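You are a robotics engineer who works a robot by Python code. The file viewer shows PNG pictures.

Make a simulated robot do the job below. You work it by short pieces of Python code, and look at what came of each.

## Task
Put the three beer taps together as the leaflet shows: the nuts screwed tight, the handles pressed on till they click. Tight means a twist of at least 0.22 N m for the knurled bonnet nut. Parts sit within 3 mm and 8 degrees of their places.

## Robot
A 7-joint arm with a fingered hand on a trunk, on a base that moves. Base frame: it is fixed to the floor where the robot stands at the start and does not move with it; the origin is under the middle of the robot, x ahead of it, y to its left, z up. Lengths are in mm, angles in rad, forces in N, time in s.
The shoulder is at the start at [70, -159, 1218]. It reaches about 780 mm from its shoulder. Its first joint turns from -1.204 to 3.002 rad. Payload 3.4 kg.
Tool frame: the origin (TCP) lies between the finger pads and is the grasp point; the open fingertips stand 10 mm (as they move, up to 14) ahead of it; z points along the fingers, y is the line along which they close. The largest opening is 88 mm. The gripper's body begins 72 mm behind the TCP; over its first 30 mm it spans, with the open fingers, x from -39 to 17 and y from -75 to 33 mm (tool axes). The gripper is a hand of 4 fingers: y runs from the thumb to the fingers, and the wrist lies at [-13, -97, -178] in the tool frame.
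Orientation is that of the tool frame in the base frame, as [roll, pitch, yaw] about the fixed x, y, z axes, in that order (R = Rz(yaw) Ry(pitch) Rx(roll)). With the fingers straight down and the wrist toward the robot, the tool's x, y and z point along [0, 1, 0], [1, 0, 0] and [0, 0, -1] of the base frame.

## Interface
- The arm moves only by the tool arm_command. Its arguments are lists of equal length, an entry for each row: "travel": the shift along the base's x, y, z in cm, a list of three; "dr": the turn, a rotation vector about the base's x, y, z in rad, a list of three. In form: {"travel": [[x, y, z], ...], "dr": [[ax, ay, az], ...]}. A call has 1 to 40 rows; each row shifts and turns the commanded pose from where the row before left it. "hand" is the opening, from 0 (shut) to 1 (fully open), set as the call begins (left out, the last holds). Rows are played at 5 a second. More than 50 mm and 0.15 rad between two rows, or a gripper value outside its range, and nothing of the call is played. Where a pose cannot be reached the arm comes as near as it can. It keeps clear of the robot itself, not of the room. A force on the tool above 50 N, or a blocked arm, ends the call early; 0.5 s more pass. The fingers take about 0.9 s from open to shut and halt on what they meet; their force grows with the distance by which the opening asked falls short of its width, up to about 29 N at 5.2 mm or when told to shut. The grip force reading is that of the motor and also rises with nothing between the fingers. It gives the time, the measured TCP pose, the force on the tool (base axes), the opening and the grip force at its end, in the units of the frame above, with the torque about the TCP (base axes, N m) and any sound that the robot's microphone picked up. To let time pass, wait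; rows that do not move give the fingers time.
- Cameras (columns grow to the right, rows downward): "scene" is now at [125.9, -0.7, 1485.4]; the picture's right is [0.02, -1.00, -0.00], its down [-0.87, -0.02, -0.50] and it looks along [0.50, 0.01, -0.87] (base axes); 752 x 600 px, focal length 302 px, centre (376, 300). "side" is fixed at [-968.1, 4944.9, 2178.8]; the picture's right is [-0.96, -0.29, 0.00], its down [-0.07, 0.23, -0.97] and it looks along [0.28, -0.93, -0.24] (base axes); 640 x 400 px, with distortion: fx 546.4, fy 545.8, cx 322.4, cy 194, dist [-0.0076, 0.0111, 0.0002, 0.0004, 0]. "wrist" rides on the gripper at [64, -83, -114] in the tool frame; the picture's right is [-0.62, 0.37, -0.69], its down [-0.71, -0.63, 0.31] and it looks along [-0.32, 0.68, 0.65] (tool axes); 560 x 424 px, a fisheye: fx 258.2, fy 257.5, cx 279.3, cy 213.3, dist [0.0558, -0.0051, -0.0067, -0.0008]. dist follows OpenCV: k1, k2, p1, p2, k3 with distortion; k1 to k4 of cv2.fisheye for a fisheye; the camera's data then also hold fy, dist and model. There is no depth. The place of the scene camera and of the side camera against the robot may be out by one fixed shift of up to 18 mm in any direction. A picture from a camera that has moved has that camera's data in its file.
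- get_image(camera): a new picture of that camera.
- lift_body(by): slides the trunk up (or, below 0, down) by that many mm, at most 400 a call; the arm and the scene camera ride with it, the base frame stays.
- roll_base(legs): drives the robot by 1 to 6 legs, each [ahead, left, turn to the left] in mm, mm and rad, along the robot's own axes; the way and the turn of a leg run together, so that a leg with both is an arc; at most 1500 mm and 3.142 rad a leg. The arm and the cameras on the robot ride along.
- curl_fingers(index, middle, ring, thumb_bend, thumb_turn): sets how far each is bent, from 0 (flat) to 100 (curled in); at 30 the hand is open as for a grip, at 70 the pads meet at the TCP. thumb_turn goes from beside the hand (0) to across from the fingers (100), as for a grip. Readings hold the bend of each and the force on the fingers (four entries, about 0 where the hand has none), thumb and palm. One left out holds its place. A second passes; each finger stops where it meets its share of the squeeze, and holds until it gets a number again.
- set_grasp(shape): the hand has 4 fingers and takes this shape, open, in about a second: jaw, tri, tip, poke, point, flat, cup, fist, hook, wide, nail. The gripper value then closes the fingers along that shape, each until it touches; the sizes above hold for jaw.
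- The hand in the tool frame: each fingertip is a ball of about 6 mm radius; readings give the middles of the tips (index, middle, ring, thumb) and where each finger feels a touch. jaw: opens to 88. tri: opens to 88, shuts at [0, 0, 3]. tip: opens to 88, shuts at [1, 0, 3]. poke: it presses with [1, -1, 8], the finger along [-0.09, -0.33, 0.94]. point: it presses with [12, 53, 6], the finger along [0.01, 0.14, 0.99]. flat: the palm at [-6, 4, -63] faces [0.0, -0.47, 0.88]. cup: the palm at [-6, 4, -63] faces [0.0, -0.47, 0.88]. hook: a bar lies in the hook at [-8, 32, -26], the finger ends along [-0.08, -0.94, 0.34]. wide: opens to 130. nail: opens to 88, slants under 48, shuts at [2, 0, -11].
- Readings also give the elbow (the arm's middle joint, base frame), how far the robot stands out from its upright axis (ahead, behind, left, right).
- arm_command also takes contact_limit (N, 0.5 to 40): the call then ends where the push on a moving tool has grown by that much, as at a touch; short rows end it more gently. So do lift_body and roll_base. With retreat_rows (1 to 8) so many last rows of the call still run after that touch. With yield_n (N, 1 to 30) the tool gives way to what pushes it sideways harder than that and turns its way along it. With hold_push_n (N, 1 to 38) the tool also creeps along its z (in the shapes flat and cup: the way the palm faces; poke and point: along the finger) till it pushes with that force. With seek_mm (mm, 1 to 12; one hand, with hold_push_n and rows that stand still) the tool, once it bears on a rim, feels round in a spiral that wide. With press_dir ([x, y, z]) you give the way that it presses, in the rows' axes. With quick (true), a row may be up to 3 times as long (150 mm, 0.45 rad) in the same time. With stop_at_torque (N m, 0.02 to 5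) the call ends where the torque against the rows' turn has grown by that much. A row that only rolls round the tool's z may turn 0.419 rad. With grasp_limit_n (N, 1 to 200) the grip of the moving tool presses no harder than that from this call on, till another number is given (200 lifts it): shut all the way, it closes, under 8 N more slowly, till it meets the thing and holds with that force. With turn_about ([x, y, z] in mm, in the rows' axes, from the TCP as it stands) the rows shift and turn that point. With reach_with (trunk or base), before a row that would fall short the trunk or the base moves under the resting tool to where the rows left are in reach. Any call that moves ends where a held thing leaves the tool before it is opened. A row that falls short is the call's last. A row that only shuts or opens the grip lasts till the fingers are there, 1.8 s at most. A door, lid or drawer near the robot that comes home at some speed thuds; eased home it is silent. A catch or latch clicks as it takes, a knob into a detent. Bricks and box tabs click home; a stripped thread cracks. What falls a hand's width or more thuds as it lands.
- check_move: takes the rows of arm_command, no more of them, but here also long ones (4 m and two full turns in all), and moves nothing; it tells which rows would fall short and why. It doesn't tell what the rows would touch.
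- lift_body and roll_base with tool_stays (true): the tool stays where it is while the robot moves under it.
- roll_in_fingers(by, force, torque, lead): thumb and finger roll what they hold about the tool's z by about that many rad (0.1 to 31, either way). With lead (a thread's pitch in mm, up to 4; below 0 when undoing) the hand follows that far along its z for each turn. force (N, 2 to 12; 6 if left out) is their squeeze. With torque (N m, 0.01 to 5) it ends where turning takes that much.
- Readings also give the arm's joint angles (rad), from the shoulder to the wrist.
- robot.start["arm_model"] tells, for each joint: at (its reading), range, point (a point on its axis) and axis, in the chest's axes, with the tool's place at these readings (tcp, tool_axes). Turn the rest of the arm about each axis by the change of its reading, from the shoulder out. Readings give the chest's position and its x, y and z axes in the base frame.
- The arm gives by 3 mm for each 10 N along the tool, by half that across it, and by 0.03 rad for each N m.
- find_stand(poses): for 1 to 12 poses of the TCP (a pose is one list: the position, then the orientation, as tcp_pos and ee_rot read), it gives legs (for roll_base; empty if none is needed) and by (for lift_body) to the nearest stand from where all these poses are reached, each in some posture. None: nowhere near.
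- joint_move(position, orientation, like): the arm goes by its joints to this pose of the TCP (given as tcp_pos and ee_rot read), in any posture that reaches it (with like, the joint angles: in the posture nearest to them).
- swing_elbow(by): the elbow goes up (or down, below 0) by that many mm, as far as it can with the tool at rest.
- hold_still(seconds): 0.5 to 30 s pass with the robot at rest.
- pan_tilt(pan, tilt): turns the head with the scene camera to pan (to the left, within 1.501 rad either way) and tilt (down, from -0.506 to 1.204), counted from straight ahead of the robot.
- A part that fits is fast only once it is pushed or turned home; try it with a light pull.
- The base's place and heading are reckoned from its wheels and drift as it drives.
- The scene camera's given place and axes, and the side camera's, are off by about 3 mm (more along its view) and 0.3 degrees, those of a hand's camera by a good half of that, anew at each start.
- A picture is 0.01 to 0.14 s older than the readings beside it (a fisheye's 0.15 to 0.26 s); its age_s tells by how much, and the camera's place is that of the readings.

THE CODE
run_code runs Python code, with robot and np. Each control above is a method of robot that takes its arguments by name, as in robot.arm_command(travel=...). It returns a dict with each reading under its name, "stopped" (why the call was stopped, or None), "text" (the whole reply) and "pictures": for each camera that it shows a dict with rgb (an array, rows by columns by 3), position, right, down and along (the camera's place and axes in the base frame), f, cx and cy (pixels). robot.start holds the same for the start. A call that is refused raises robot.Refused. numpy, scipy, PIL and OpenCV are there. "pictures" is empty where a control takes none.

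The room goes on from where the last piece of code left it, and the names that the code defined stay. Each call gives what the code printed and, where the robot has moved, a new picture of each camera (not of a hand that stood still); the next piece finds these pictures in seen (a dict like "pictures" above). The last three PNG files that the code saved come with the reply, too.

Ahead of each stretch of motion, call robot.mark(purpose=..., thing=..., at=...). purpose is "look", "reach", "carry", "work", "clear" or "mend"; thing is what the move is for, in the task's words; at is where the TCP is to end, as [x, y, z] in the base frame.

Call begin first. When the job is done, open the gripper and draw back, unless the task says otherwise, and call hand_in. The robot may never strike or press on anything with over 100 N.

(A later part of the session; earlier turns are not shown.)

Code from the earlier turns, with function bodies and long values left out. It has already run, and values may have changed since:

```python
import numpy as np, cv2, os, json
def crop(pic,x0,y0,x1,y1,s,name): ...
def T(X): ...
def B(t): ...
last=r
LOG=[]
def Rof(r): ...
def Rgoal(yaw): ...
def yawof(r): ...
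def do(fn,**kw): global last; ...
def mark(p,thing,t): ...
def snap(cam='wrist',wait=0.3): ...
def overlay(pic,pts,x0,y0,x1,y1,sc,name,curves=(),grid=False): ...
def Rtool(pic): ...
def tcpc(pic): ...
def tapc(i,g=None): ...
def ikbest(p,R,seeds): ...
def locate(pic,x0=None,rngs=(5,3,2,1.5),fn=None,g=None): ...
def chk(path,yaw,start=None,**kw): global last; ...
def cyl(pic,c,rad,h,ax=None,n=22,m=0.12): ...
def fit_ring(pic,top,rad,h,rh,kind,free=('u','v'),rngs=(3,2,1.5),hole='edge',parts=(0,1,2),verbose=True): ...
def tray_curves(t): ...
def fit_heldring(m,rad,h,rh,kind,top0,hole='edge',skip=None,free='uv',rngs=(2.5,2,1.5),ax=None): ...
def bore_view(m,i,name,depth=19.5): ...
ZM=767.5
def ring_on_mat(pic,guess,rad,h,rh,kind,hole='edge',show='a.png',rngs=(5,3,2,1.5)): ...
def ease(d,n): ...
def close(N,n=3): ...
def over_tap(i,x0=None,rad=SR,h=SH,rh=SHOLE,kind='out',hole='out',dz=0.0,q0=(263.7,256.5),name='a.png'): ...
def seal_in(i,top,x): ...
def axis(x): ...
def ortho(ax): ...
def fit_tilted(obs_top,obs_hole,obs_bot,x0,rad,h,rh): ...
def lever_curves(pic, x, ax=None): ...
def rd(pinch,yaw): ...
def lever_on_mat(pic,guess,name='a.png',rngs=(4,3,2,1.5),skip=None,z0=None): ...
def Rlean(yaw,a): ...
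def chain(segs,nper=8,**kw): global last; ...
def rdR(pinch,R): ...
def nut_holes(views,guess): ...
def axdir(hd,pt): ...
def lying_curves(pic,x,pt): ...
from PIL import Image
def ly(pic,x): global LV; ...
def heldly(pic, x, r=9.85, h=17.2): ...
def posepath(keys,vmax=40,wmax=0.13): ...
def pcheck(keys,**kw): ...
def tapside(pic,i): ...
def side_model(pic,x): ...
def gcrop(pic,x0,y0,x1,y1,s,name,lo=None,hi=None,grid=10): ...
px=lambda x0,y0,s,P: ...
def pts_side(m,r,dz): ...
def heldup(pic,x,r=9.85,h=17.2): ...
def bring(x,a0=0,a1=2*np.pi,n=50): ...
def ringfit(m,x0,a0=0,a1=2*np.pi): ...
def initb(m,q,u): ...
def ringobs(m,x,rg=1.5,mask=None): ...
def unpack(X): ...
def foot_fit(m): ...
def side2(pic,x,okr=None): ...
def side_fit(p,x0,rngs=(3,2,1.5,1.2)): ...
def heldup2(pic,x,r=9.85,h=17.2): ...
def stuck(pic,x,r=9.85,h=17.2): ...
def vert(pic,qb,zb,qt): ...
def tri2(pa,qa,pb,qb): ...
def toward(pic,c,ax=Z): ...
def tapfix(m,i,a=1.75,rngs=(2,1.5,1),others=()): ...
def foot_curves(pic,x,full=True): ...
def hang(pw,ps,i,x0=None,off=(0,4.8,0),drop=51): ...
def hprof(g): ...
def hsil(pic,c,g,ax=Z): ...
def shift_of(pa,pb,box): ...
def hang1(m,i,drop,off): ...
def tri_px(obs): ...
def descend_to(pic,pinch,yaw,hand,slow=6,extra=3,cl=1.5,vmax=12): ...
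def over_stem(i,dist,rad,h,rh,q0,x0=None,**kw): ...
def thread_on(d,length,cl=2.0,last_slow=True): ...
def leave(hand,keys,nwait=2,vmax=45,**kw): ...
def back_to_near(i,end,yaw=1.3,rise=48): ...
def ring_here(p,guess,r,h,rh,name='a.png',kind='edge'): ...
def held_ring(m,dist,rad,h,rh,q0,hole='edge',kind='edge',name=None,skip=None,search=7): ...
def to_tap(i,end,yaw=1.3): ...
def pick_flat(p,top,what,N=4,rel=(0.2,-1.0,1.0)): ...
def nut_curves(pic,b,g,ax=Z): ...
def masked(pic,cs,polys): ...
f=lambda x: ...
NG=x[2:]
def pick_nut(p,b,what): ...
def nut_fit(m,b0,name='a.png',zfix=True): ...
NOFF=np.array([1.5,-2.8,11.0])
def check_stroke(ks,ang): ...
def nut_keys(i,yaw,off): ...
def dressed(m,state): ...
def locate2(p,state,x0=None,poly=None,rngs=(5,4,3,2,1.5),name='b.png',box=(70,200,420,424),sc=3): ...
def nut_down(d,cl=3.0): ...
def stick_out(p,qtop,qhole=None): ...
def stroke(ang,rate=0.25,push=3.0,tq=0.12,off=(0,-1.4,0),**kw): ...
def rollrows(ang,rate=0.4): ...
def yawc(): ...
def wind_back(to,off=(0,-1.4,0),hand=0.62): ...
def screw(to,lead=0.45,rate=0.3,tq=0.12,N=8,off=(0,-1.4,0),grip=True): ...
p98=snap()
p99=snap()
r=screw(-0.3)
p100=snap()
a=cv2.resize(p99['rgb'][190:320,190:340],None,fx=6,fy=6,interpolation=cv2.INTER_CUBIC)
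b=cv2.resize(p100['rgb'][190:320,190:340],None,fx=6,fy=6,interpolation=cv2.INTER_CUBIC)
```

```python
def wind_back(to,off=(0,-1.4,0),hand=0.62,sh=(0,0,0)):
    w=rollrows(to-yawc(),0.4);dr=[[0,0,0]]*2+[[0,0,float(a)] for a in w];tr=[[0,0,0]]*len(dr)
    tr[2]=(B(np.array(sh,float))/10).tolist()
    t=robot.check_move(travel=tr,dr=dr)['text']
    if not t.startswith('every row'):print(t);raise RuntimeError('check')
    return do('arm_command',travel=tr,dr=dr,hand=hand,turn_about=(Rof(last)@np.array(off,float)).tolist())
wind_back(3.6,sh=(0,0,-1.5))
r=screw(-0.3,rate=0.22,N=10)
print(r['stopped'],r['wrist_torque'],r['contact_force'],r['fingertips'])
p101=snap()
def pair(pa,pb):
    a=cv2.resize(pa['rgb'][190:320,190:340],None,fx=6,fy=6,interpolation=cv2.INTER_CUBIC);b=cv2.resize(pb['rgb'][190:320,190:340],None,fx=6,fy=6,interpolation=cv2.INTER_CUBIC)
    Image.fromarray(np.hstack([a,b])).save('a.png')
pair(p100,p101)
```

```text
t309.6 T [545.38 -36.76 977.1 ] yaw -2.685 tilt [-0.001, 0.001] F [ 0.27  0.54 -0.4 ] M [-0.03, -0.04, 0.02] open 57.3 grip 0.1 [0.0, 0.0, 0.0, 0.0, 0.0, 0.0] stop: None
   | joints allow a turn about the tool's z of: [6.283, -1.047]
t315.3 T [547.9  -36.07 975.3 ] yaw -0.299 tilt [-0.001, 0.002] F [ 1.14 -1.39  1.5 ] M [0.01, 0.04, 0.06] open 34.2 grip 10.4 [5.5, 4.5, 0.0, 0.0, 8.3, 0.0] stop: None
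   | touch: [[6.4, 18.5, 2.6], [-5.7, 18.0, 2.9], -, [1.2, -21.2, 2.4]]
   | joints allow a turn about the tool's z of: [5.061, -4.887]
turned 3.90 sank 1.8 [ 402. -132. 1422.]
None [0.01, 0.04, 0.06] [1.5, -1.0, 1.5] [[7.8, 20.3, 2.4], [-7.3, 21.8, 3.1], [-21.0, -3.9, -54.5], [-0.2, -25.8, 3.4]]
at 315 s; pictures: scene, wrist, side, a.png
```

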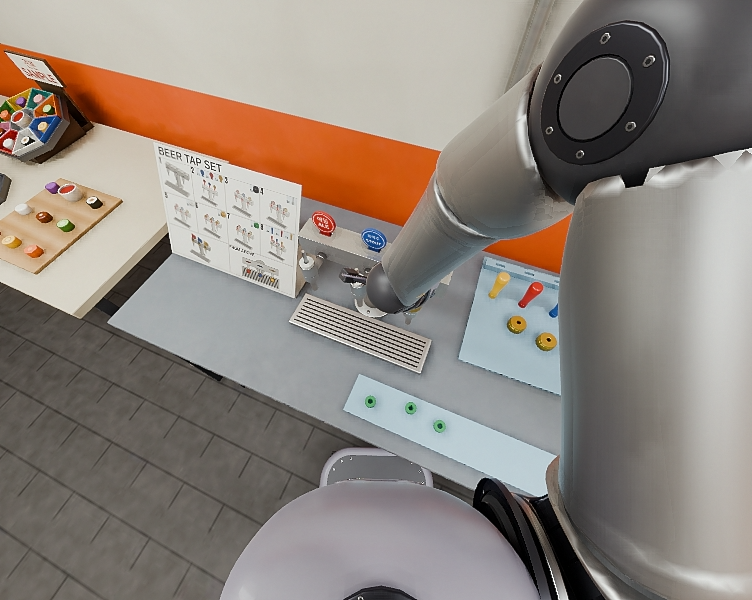

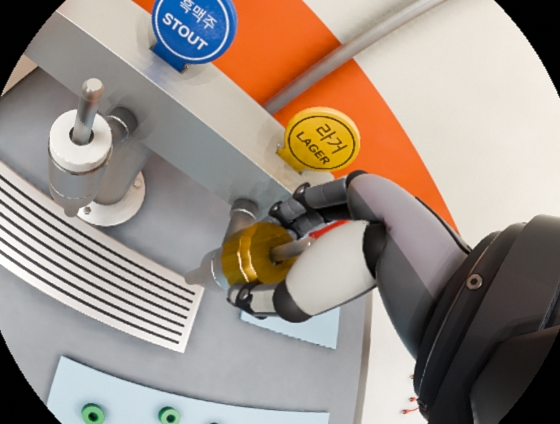

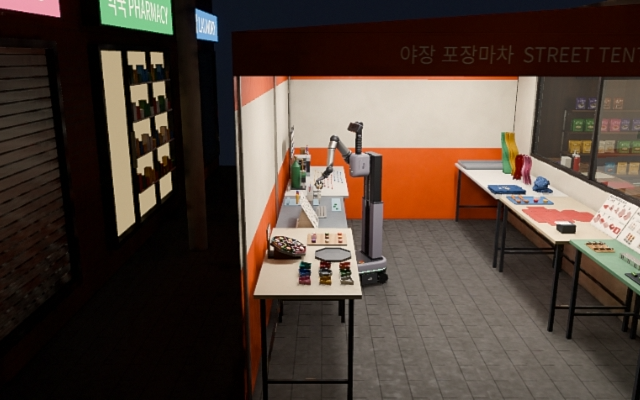

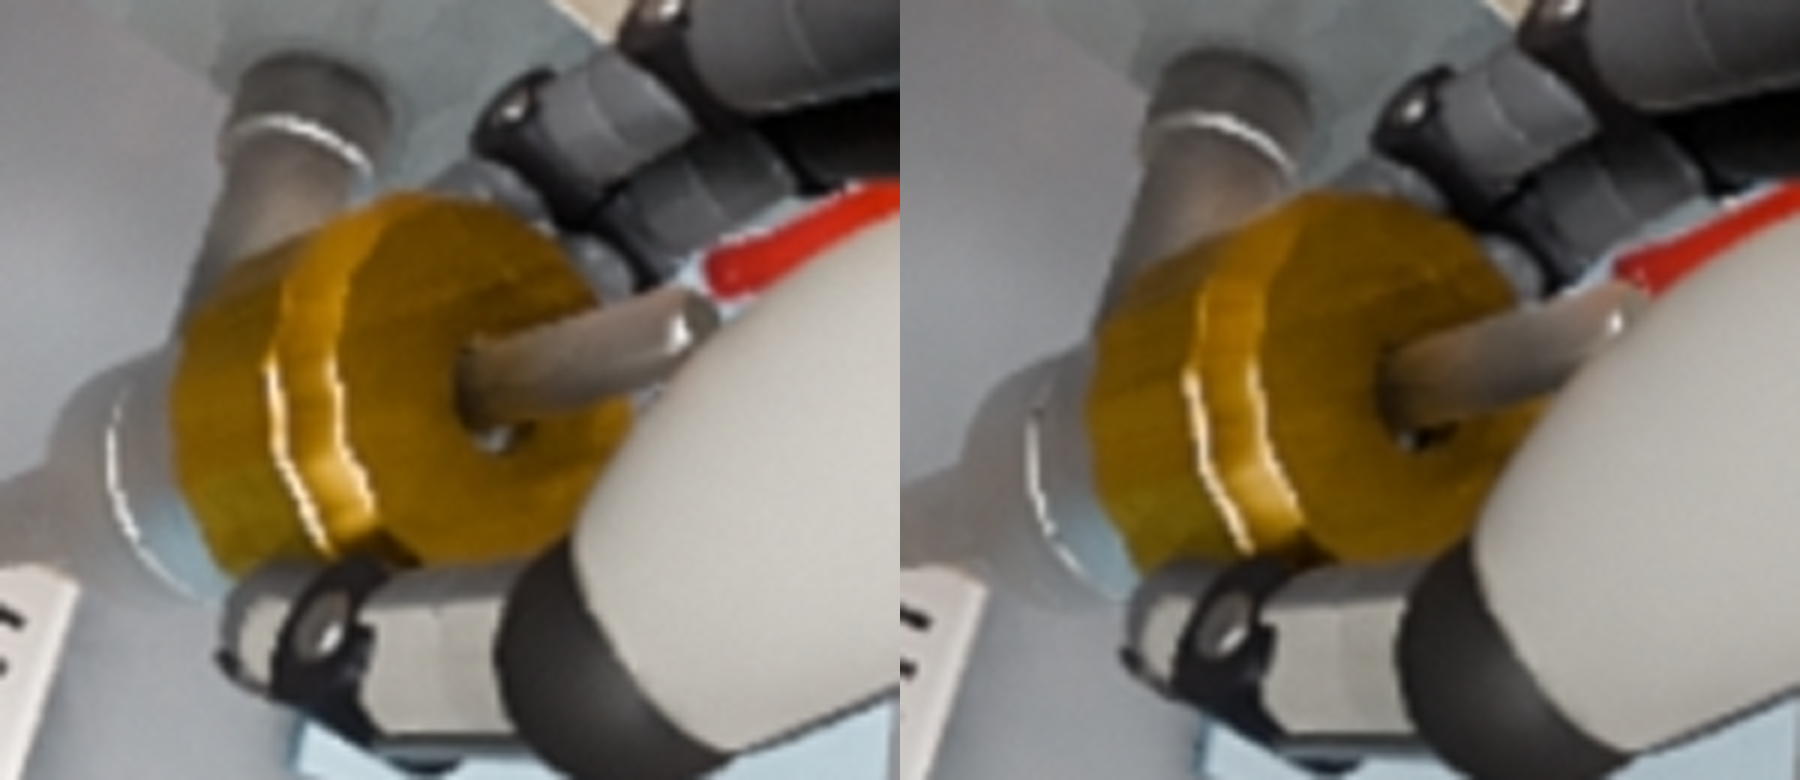

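```python
wind_back(3.4,sh=(0,0,0))
r=screw(-0.1,rate=0.2,N=10,tq=0.16)
print(r['stopped'],r['wrist_torque'],r['contact_force'],r['fingertips']);print(r['text'][-600:])
p102=snap();pair(p101,p102)
```

```text
t319.3 T [545.3  -37.36 976.6 ] yaw -2.883 tilt [0.002, 0.002] F [-0.59  0.81  0.1 ] M [-0.01, 0.02, -0.01] open 56.0 grip 0.1 [0.0, 0.0, 0.0, 0.1, 0.1, 0.0] stop: None
   | joints allow a turn about the tool's z of: [3.316, -1.222]
t323.0 T [547.37 -35.38 975.  ] yaw 1.905 tilt [-0.007, -0.004] F [0.03 0.1  3.1 ] M [-0.05, -0.03, 0.05] open 33.6 grip 10.0 [6.1, 4.6, 0.0, 0.0, 8.4, 0.0] stop: stopped in row 13: the torque grew by the amount asked; the commanded pose is now the measured one
   | touch: [[7.0, 17.8, 2.0], [-6.0, 18.0, 3.7], -, [0.9, -22.1, 3.4]]
   | joints allow a turn about the tool's z of: [1.92, -2.618]
   | stopped in row 13: the torque grew by the amount asked; the commanded pose is now the measured one
turned 1.50 sank 1.6 [ 490. -331. 1336.]
stopped in row 13: the torque grew by the amount asked; the commanded pose is now the measured one [-0.05, -0.03, 0.05] [0.0, 0.1, 3.1] [[8.1, 20.8, 2.9], [-7.2, 23.0, 2.8], [-20.8, -3.5, -54.7], [3.0, -26.0, 3.1]]
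.0, 17.8, 2.0], [-6.0, 18.0, 3.7], -, [0.9, -22.1, 3.4]]
joint angles: [2.208, 0.654, 0.534, 1.939, -0.354, -0.504, -1.363]
elbow: [565.6, -173.6, 1335.9]
joints allow a turn about the tool's z of: [1.92, -2.618]
trunk travel left (down, up): [-840.0, 0.0]
robot x, y, heading: [158.3, -84.2, 0.652]
stands out: [484.0, 249.0, 256.0, 395.0]
chest position: [161.4, -81.9, 1218.0]
chest axes: [[0.7965, 0.6046, -0.0011], [-0.6046, 0.7965, 0.0014], [0.0017, -0.0004, 1.0]]
head pan, tilt: [0.023, 1.047]
stopped in row 13: the torque grew by the amount asked; the commanded pose is now the measured one
at 323 s; pictures: scene, wrist, side, a.png
```

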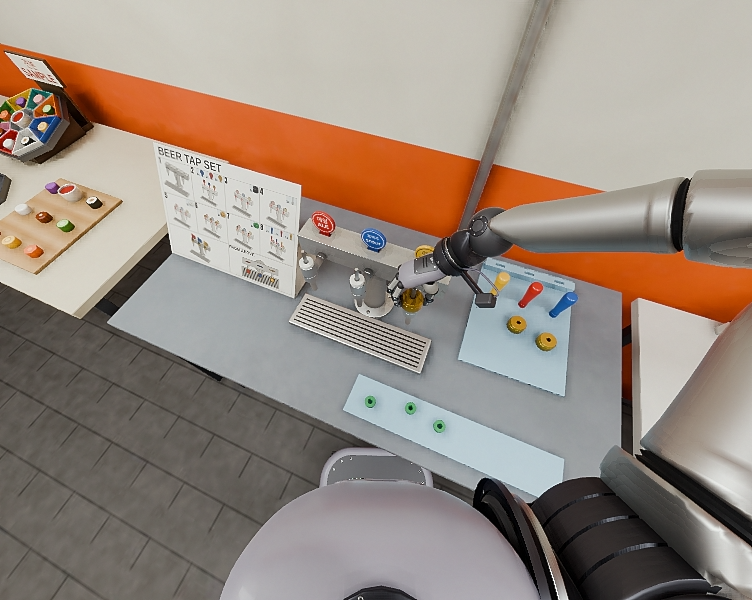

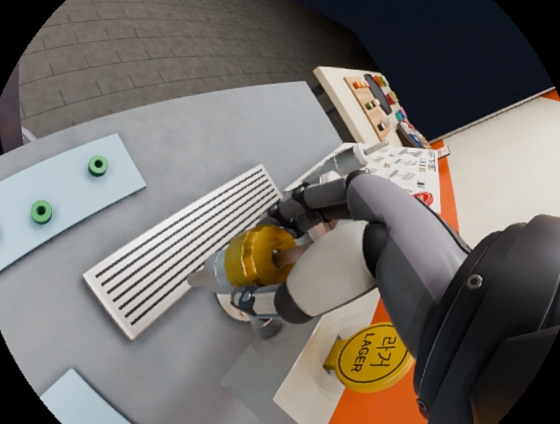

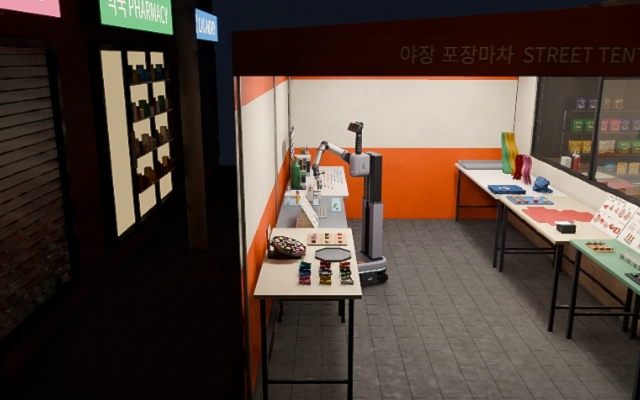

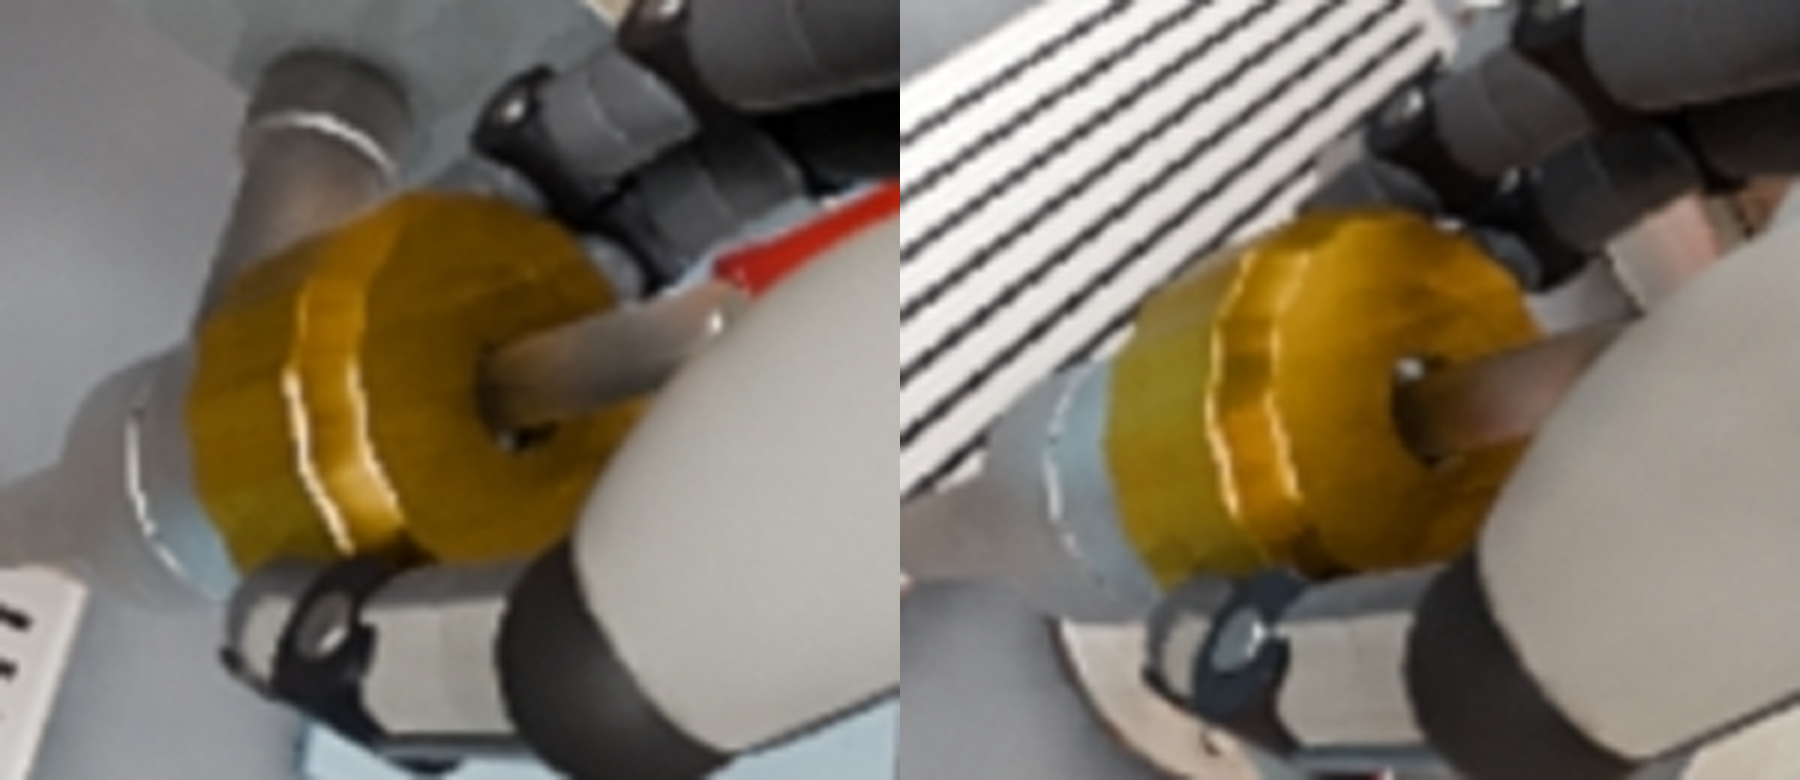

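```python
def tighten(tq=0.26,N=16,rate=0.05,n=22,off=(0,-1.4,0)):
    y0=yawc();m0=last['wrist_torque'][2]
    dr=[[0,0,0]]*1+[[0,0,-rate]]*n;tr=[[0,0,0]]*len(dr)
    t=robot.check_move(travel=tr,dr=dr)['text']
    if not t.startswith('every row'):print(t);raise RuntimeError('check')
    r=do('arm_command',travel=tr,dr=dr,hand=0,grasp_limit_n=N,stop_at_torque=tq,turn_about=(Rof(last)@np.array(off,float)).tolist())
    print('turned %.2f from torque %.2f'%(y0-yawc(),m0));return r
r=tighten()
print(r['text'][:900])
p103=snap();pair(p102,p103)
```

```text
t325.2 T [543.26 -34.13 975.1 ] yaw 1.678 tilt [-0.006, -0.002] F [-1.73 -0.2   0.4 ] M [0.03, 0.01, 0.37] open 30.4 grip 16.4 [8.5, 8.7, 0.0, 0.0, 14.6, 0.0] stop: stopped in row 7: the torque grew by the amount asked; the commanded pose is now the measured one
   | touch: [[5.7, 17.1, 3.1], [-7.1, 18.3, 2.8], -, [-1.7, -21.3, 2.7]]
   | joints allow a turn about the tool's z of: [1.745, -2.967]
   | stopped in row 7: the torque grew by the amount asked; the commanded pose is now the measured one
turned 0.23 from torque 0.05
time_s: 325.2
tcp_pos: [529.5, 126.2, 975.1]
ee_rot: [-3.14, -0.006, -2.738]
contact_force: [-1.6, -0.7, 0.4]
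wrist_torque: [0.03, 0.01, 0.37]
opening: 30.4
finger_force: 16.4
shape: tri
bend: [57.0, 55.0, 100.0, 56.0, 100.0]
finger forces: [8.5, 8.7, 0.0, 0.0, 14.6, 0.0]
fingertips: [[8.7, 20.0, 3.0], [-7.8, 21.2, 1.6], [-20.8, -3.5, -54.7], [-2.9, -25.8, 2.9]]
touch: [[5.7, 17.1, 3.1], [-7.1, 18.3, 2.8], -, [-1.7, -21.3, 2.7]]
joint angles: [2.292, 0.625, 0.438, 2.044, -0.314, -0.295, -1.199]
elbow: [556.0, -172.7, 1350.6]
joints allow a turn about the tool's z of: [1.745, -2.967]
trunk travel left (down, up): [-840.0, 0.0]
robot x, y, heading: [158.3, -84.2, 0.652]
stands out: [465.0, 249.0, 256.0, 388.0]
chest position: [158.6, -82.3, 1216.2]
chest axes: [[0.7965, 0.6046, -0.0002], [-0.6046, 0.7965, 0.0013], [0.001, -0.0009, 1.0]]
head pan, tilt: [0.023, 1.047]
stopped in row 7: the
at 325 s; pictures: scene, wrist, side, a.png
```

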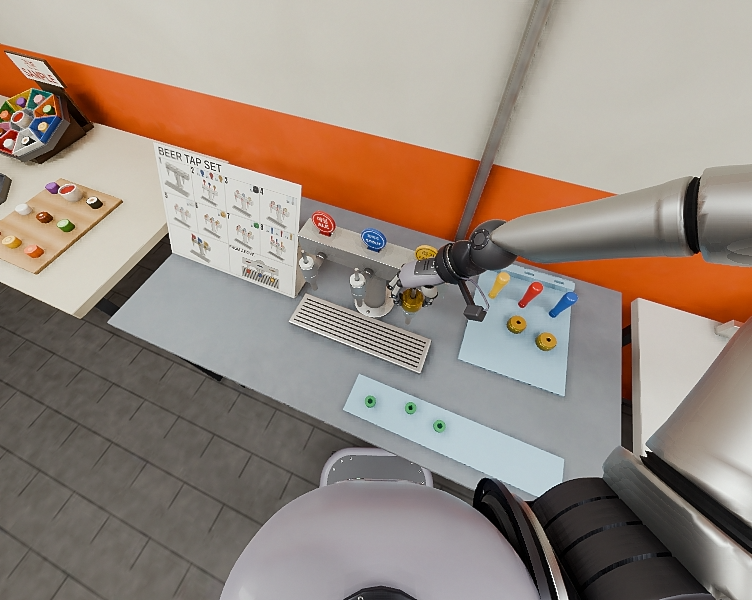

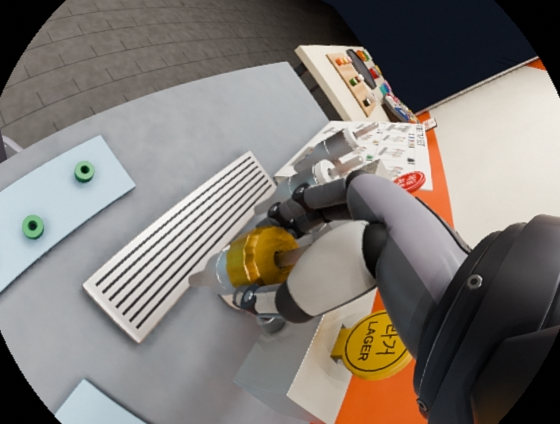

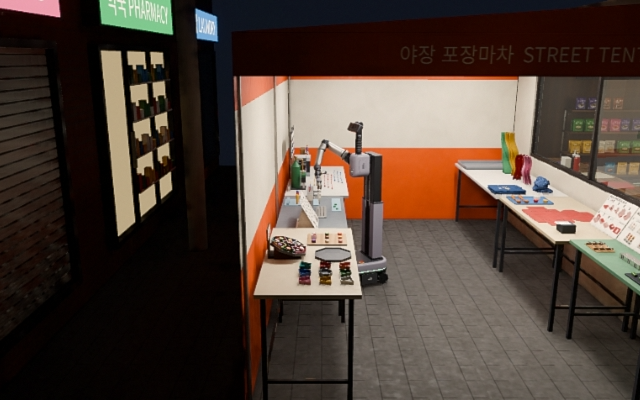

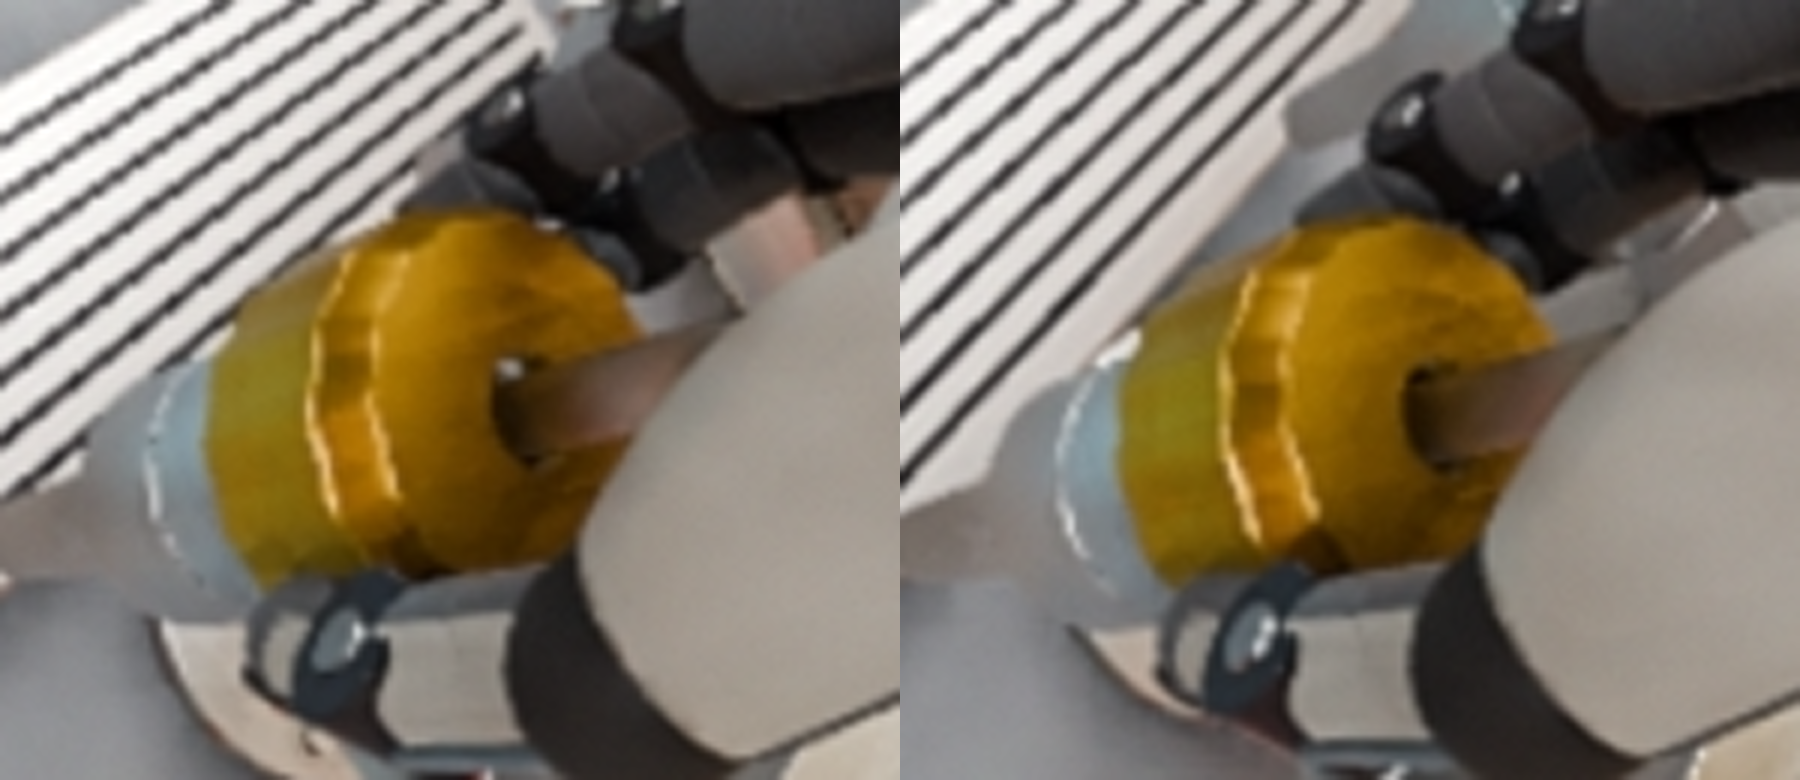

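```python
P0=T(last['tcp_pos']);y0=yawc()
n2=np.array([688.5,-287,ZM]);end=rdR(np.array([688.5,-287,815.]),Rgoal(1.35))
keys=[(P0+[0,0,48],y0,0),((565,-90,1042),y0-.08,0),((625,-200,985),1.45,0),(end+[-8,10,50],1.36,0),(end,1.35,0)]
tr,dr,PP=posepath(keys,vmax=45);print(PP.round(0).tolist());print(robot.check_move(travel=tr,dr=dr)['text'])
```

```text
[[543.0, -34.0, 975.0], [542.0, -31.0, 991.0], [543.0, -34.0, 1023.0], [556.0, -68.0, 1041.0], [572.0, -106.0, 1041.0], [589.0, -141.0, 1030.0], [607.0, -172.0, 1010.0], [625.0, -200.0, 985.0], [642.0, -226.0, 958.0], [659.0, -249.0, 928.0], [673.0, -268.0, 895.0], [683.0, -282.0, 857.0], [687.0, -287.0, 831.0], [688.0, -289.0, 817.0]]
every row is in reach
fingertips at the last pose, as now bent (base frame): [[735.0, -55.0, 813.0], [751.0, -52.0, 813.0], [766.0, -77.0, 871.0], [748.0, -99.0, 813.0]]
at 325 s; pictures: scene, wrist, side
```

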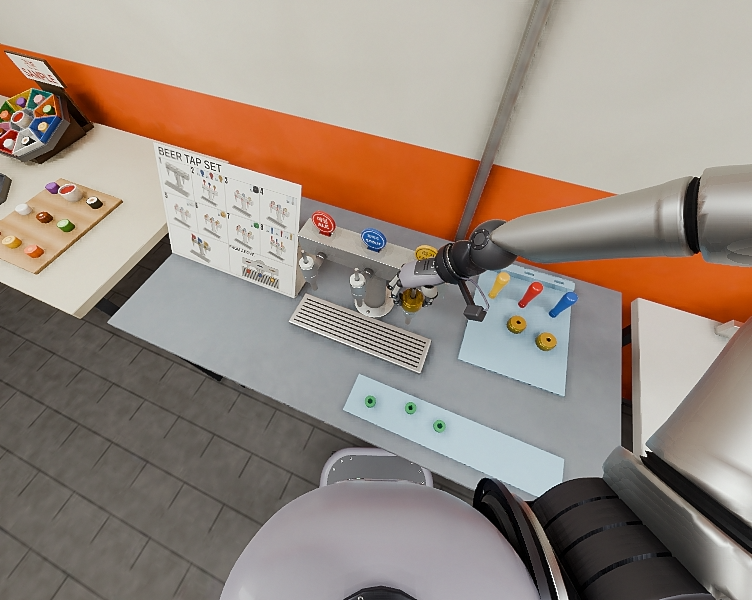

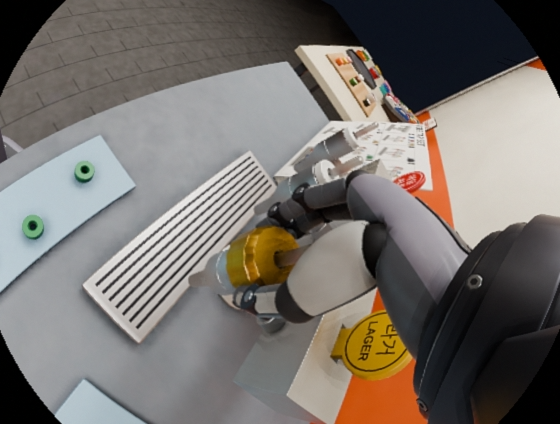

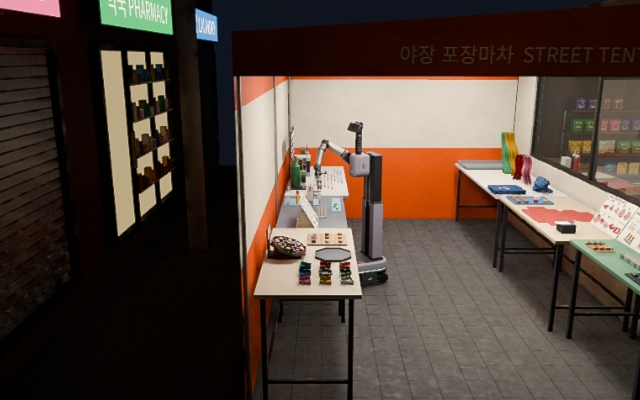

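```python
keys=[(P0+[1.5,-1,30],y0,0),(P0+[3,-8,60],y0,0),((568,-100,1045),y0-.1,0),((625,-200,985),1.45,0),(end+[-8,10,50],1.36,0),(end,1.35,0)]
mark('reach','second bonnet nut',end)
leave(0.64,keys)
p104=snap();b=nut_fit(p104,n2,name=None)
overlay(p104,[],170,170,330,320,6,'a.png',[C for C,k in nut_curves(p104,b,NG,np.array([0,0,1.]))])
```

```text
[[543.0, -34.0, 975.0], [544.0, -34.0, 992.0], [545.0, -38.0, 1025.0], [555.0, -67.0, 1047.0], [570.0, -105.0, 1044.0], [587.0, -140.0, 1031.0], [606.0, -171.0, 1011.0], [624.0, -199.0, 986.0], [642.0, -225.0, 959.0], [658.0, -248.0, 929.0], [672.0, -268.0, 895.0], [682.0, -281.0, 858.0], [687.0, -287.0, 831.0], [688.0, -289.0, 817.0]]
t329.6 T [ 689.98 -289.58  814.4 ] yaw 1.345 tilt [-0.008, -0.004] F [0.08 0.6  0.6 ] M [0.03, -0.03, 0.0] open 56.3 grip 0.0 [0.0, 0.0, 0.1, 0.0, 0.0, 0.1] stop: None
   | joints allow a turn about the tool's z of: [4.189, -1.047]
fit [ 688.62 -290.91] med px 0.17
nut bottom [ 688.62 -290.91  767.5 ] tool [-0.13 -2.97 45.57]
at 330 s; pictures: scene, wrist, side, a.png
```

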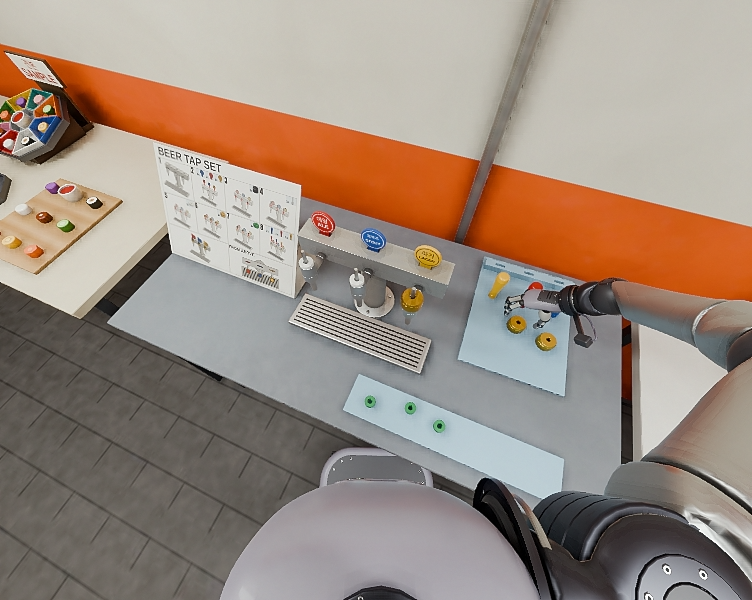

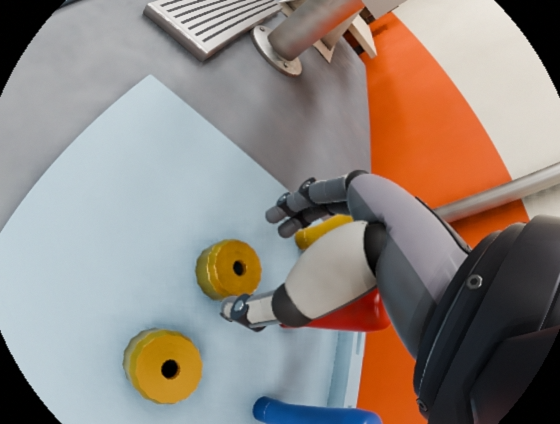

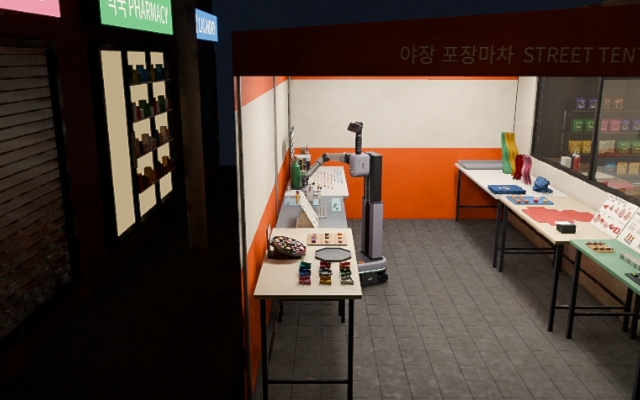

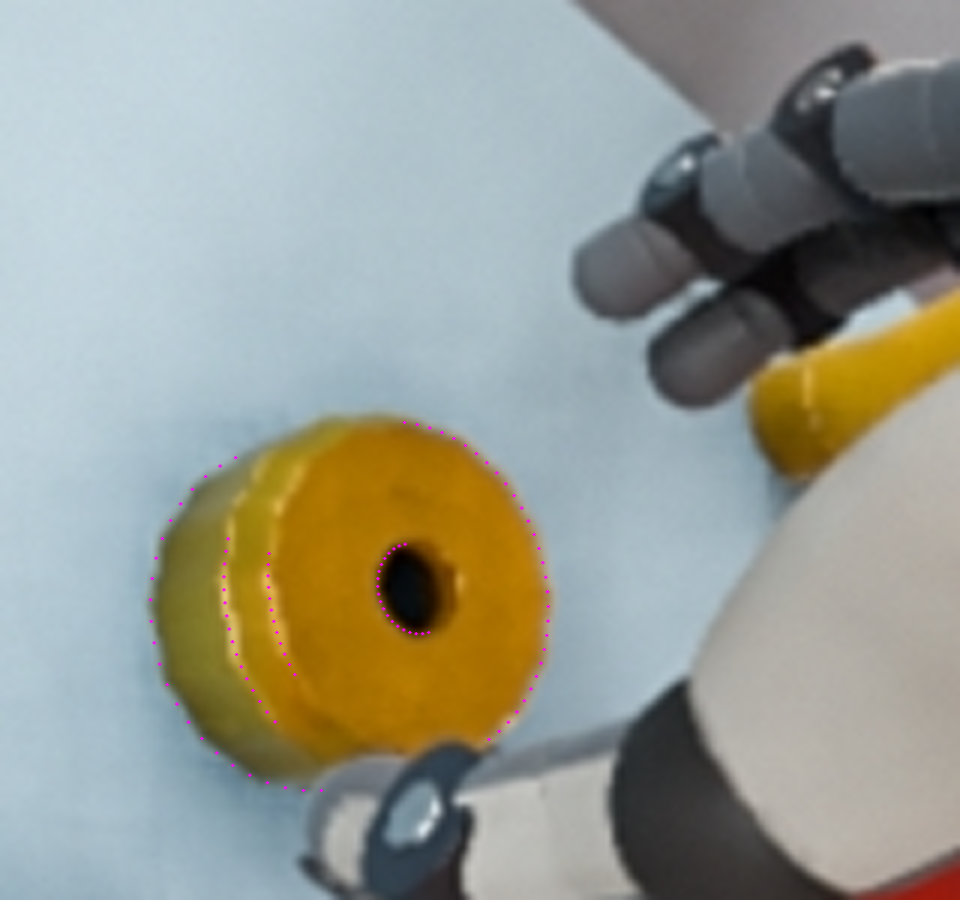

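```python
bz=nut_fit(p104,b,name=None,zfix=False)
b3=nut_fit(p104,np.array([668,-365,ZM]),name=None,zfix=False)
print(bz,b3,tcpc(p104))
bb=(b+bz)/2 if abs(bz[2]-b[2])<4 else b
pick_nut(p104,bb,'second bonnet nut')
p105=snap();bh=nut_fit(p105,tcpc(p105)+T(Rtool(p105)@NOFF),zfix=False)
```

```text
fit [ 688.95 -290.6   766.82] med px 0.18
nut bottom [ 688.95 -290.6   766.82] tool [-0.39 -2.59 46.24]
fit [ 667.64 -364.97  767.63] med px 0.20
nut bottom [ 667.64 -364.97  767.63] tool [  3.58 -79.86  45.77]
[ 688.95 -290.6   766.82] [ 667.64 -364.97  767.63] [ 689.42 -287.86  813.06]
t331.3 T [ 689.46 -291.31  780.4 ] yaw 1.344 tilt [0.001, -0.002] F [ 0.55 -0.59  0.  ] M [-0.01, 0.02, 0.03] open 56.3 grip 0.0 [0.1, 0.0, 0.0, 0.0, 0.0, 0.0] stop: None
   | joints allow a turn about the tool's z of: [3.84, -0.698]
t333.1 T [ 689.52 -291.43  780.2 ] yaw 1.344 tilt [0.001, -0.002] F [0.18 0.57 0.2 ] M [0.02, 0.0, -0.01] open 36.6 grip 7.7 [3.4, 3.8, 0.0, 0.1, 7.0, 0.0] stop: None
   | mean force: [0.08, 0.04, 0.08]
   | touch: [[7.2, 19.5, 3.3], [-6.2, 20.2, 2.7], -, [0.9, -21.2, 2.3]]
   | joints allow a turn about the tool's z of: [3.84, -0.698]
   tips [[6.4, 23.0, 3.4], [-7.3, 24.3, 3.0], [-20.9, -6.1, -51.8], [-0.3, -26.2, 1.3]]
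fit [ 687.54 -290.14  767.99] med px 0.19
nut bottom [ 687.54 -290.14  767.99] tool [ 0.08 -1.79 10.34]
at 333 s; pictures: scene, wrist, side, a.png
```

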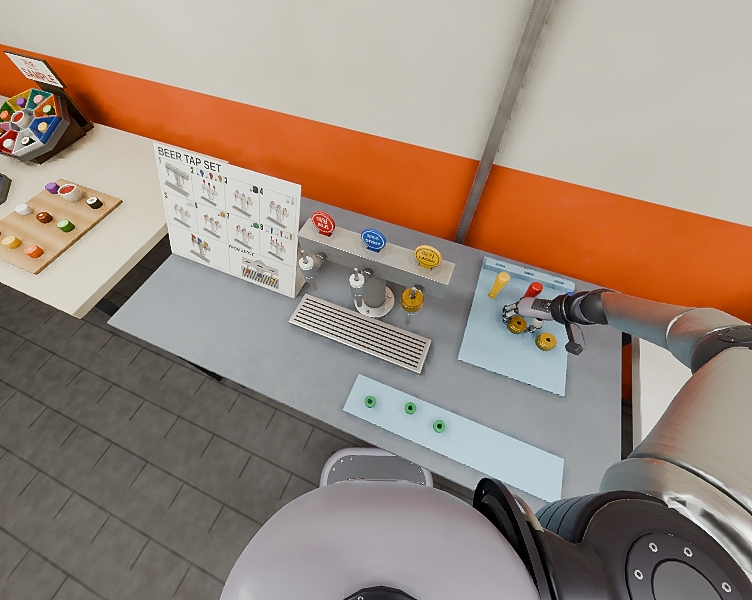

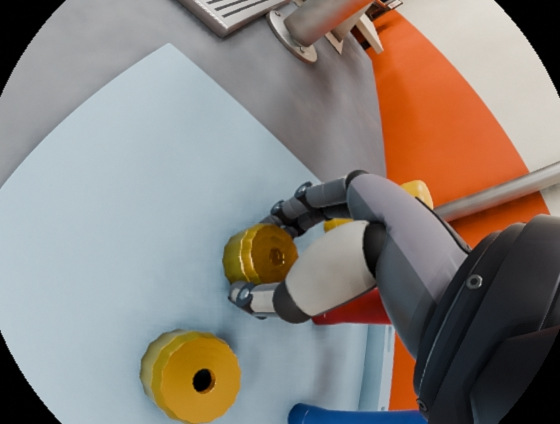

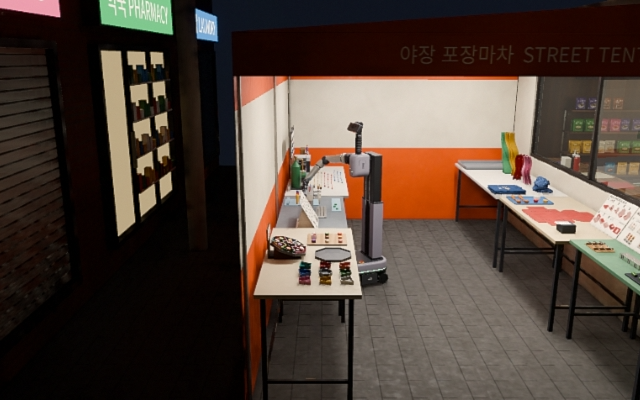

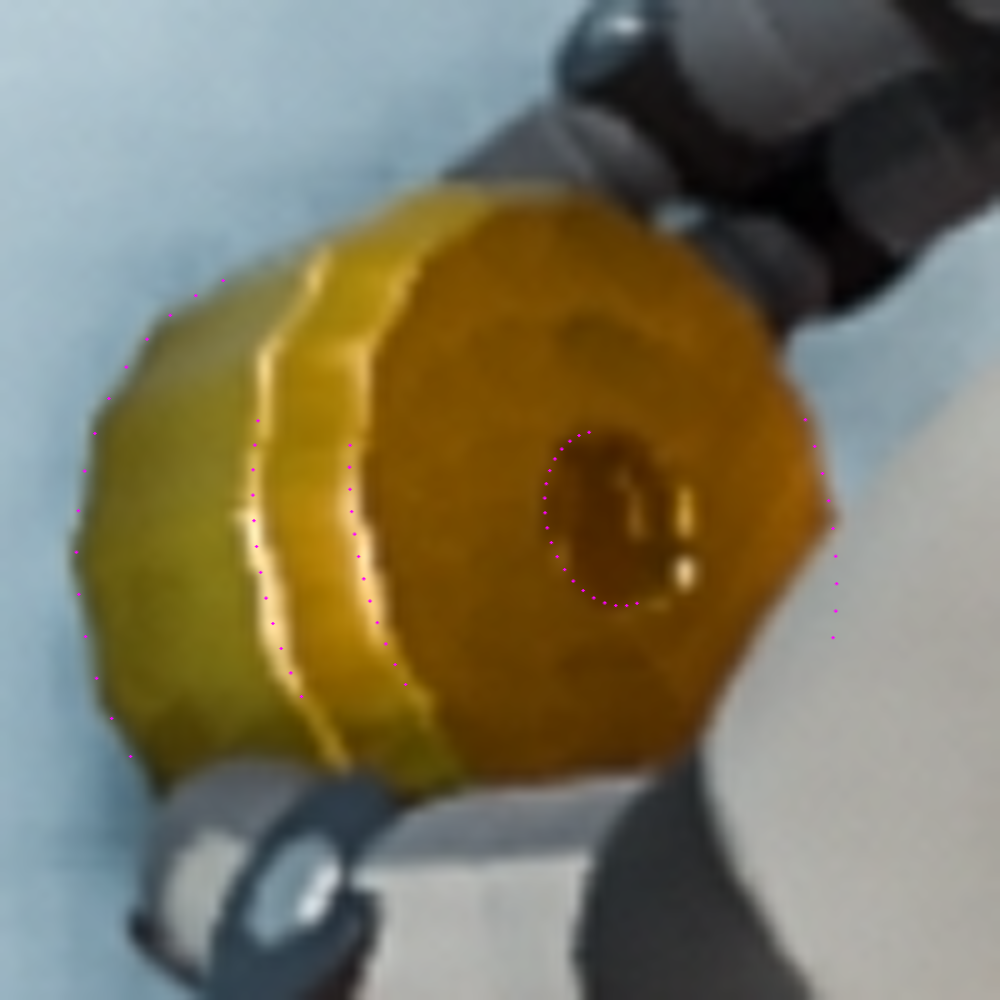

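```python
for l in LOG[-22:-12]:print(l[0],{k:(np.round(np.sum(v,0),2) if k in('travel','dr') else v) for k,v in l[1].items() if k!='turn_about'},T(l[2]['tcp_pos']),round(yawof(l[2]),2),l[2]['contact_force'],l[2]['stopped'])
off2=np.array([0.1,-1.8,10.5])
for yw in (2.2,2.6):
    ks=nut_keys(2,yw,off2);tr,dr,PP=posepath(ks,vmax=42);print(PP.round(0).tolist());print(robot.check_move(travel=tr,dr=dr)['text'])
```

```text
arm_command {'travel': array([ 4.95, 32.8 , 25.28]), 'dr': array([ 0.,  0., -0.])} [ 546.92  -31.06 1030.1 ] 1.3 [0.4, 0.0, -0.4] None
arm_command {'travel': array([-0.03, -0.21, -4.77]), 'dr': array([0, 0, 0]), 'contact_limit': 2.0} [545.67 -33.08 985.9 ] 1.3 [-0.3, -0.1, -1.0] stopped in row 15: the force on the tool changed by as much as was asked; the commanded pose now lies on the row's line, as far along as the tool got
arm_command {'travel': array([ 13.66, -22.15, -16.85]), 'dr': array([-0. , -0. ,  0.1]), 'hand': 0.64} [ 608.3  -283.12  818.  ] 1.41 [0.3, -1.1, 0.1] None
arm_command {'travel': array([ 0.4 , -0.3 , -3.79]), 'dr': array([-0., -0., -0.])} [ 613.13 -287.84  780.2 ] 1.41 [0.6, -0.4, 1.1] None
arm_command {'travel': array([0., 0., 0.]), 'dr': array([0, 0, 0]), 'hand': 0, 'grasp_limit_n': 8} [ 613.1  -287.62  780.  ] 1.41 [1.1, 0.2, 0.0] None
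arm_command {'travel': array([-14.  ,  22.46,  24.48]), 'dr': array([-0.  ,  0.01,  1.39])} [ 545.57  -31.69 1026.5 ] 2.8 [-0.2, 0.1, -0.9] None
arm_command {'travel': array([ 0.08, -0.27, -5.4 ]), 'dr': array([0, 0, 0]), 'contact_limit': 3.0} [545.01 -35.92 983.9 ] 2.8 [-1.8, -0.6, -0.4] stopped in row 15: the force on the tool changed by as much as was asked; the commanded pose now lies on the row's line, as far along as the tool got
arm_command {'travel': array([0, 0, 0]), 'dr': array([ 0. ,  0. , -3.2]), 'stop_at_torque': 0.12, 'hold_push_n': 3.0} [549.18 -35.62 981.6 ] 0.29 [0.3, 2.5, 1.7] None
arm_command {'travel': array([0, 0, 0]), 'dr': array([0.  , 0.  , 3.31]), 'hand': 0.62} [546.26 -36.61 981.4 ] -2.68 [-0.1, 0.1, -0.3] None
arm_command {'travel': array([ 0.  ,  0.  , -0.18]), 'dr': array([ 0. ,  0. , -3.9]), 'hand': 0, 'grasp_limit_n': 8, 'stop_at_torque': 0.12} [547.43 -36.24 979.3 ] -0.3 [1.1, 1.6, 0.0] None
[[690.0, -291.0, 780.0], [690.0, -292.0, 797.0], [688.0, -290.0, 829.0], [670.0, -280.0, 865.0], [645.0, -265.0, 893.0], [618.0, -246.0, 917.0], [594.0, -223.0, 942.0], [575.0, -198.0, 968.0], [562.0, -170.0, 995.0], [553.0, -138.0, 1019.0], [547.0, -102.0, 1038.0], [541.0, -63.0, 1050.0], [539.0, -23.0, 1057.0], [541.0, 18.0, 1062.0], [546.0, 58.0, 1057.0], [547.0, 76.0, 1037.0], [547.0, 81.0, 1024.0]]
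every row is in reach
fingertips at the last pose, as now bent (base frame): [[477.0, 246.0, 1022.0], [485.0, 257.0, 1022.0], [517.0, 250.0, 1077.0], [521.0, 222.0, 1023.0]]
[[690.0, -291.0, 780.0], [690.0, -292.0, 797.0], [688.0, -290.0, 829.0], [670.0, -280.0, 865.0], [645.0, -265.0, 893.0], [618.0, -246.0, 917.0], [594.0, -223.0, 942.0], [575.0, -198.0, 968.0], [562.0, -170.0, 995.0], [553.0, -138.0, 1019.0], [547.0, -102.0, 1038.0], [541.0, -63.0, 1050.0], [539.0, -23.0, 1057.0], [541.0, 18.0, 1062.0], [546.0, 58.0, 1057.0], [547.0, 76.0, 1037.0], [547.0, 81.0, 1024.0]]
every row is in reach
fingertips at the last pose, as now bent (base frame): [[476.0, 236.0, 1022.0], [478.0, 250.0, 1022.0], [511.0, 256.0, 1077.0], [525.0, 231.0, 1023.0]]
at 333 s; pictures: scene, wrist, side
```

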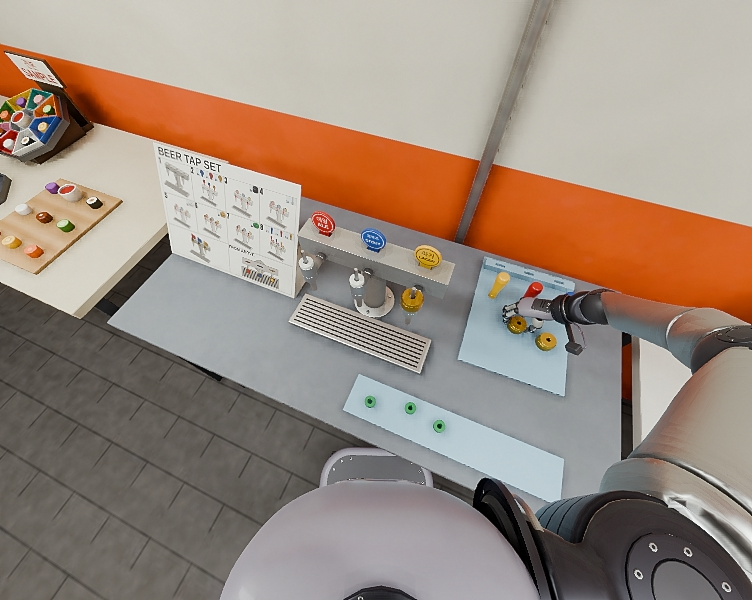

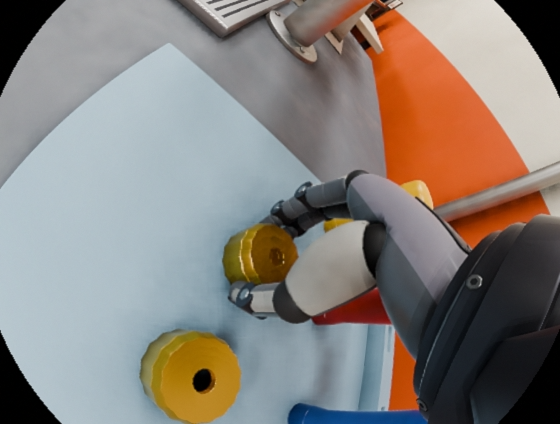

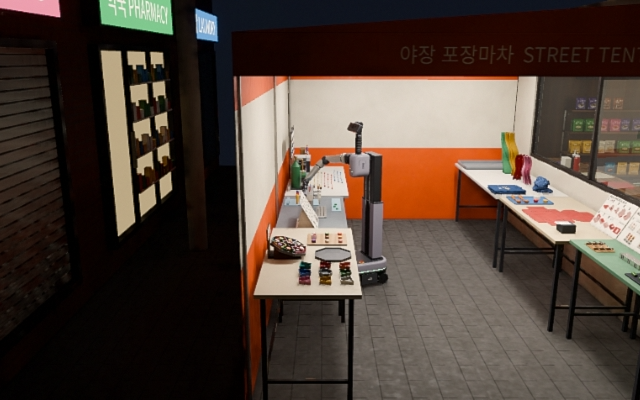

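```python
ks=nut_keys(2,2.8,off2);tr,dr,PP=posepath(ks,vmax=42);t=robot.check_move(travel=tr,dr=dr)['text'];print(t)
assert t.startswith('every row')
mark('carry','second bonnet nut to tap 2',ks[-1][0]+[0,0,-42])
do('arm_command',travel=tr,dr=dr)
p106=snap();m,x=locate2(p106,{1:'w',2:'w',3:'n'})
b=nut_fit(m,tcpc(m)+T(Rtool(m)@off2));d=tapc(2)-b;print(d)
```

```text
every row is in reach
fingertips at the last pose, as now bent (base frame): [[476.0, 232.0, 1022.0], [476.0, 246.0, 1022.0], [507.0, 258.0, 1077.0], [525.0, 236.0, 1023.0]]
t336.9 T [ 547.43   82.45 1024.9 ] yaw 2.797 tilt [-0.002, 0.005] F [-0.24 -0.45 -1.4 ] M [0.02, -0.01, 0.01] open 35.6 grip 7.4 [4.2, 2.8, 0.0, 0.1, 6.5, 0.0] stop: None
   | touch: [[7.4, 18.5, 3.4], [-5.0, 19.1, 3.1], -, [-0.1, -21.0, 2.4]]
   | joints allow a turn about the tool's z of: [2.094, -1.571]
fit [-0.09  3.29  4.15 -0.    0.    0.  ] med px 0.10
corr [-0.09  3.29  4.15] [0.29 1.25 1.26] pinch [ 543.8    84.79 1025.71]
fit [545.58  81.63] med px 0.00
nut bottom [ 545.58   81.63 1015.19] tool [ 2.43 -2.82 10.48]
[  0.93   0.12 -40.97]
at 337 s; pictures: scene, wrist, side, b.png, a.png
```

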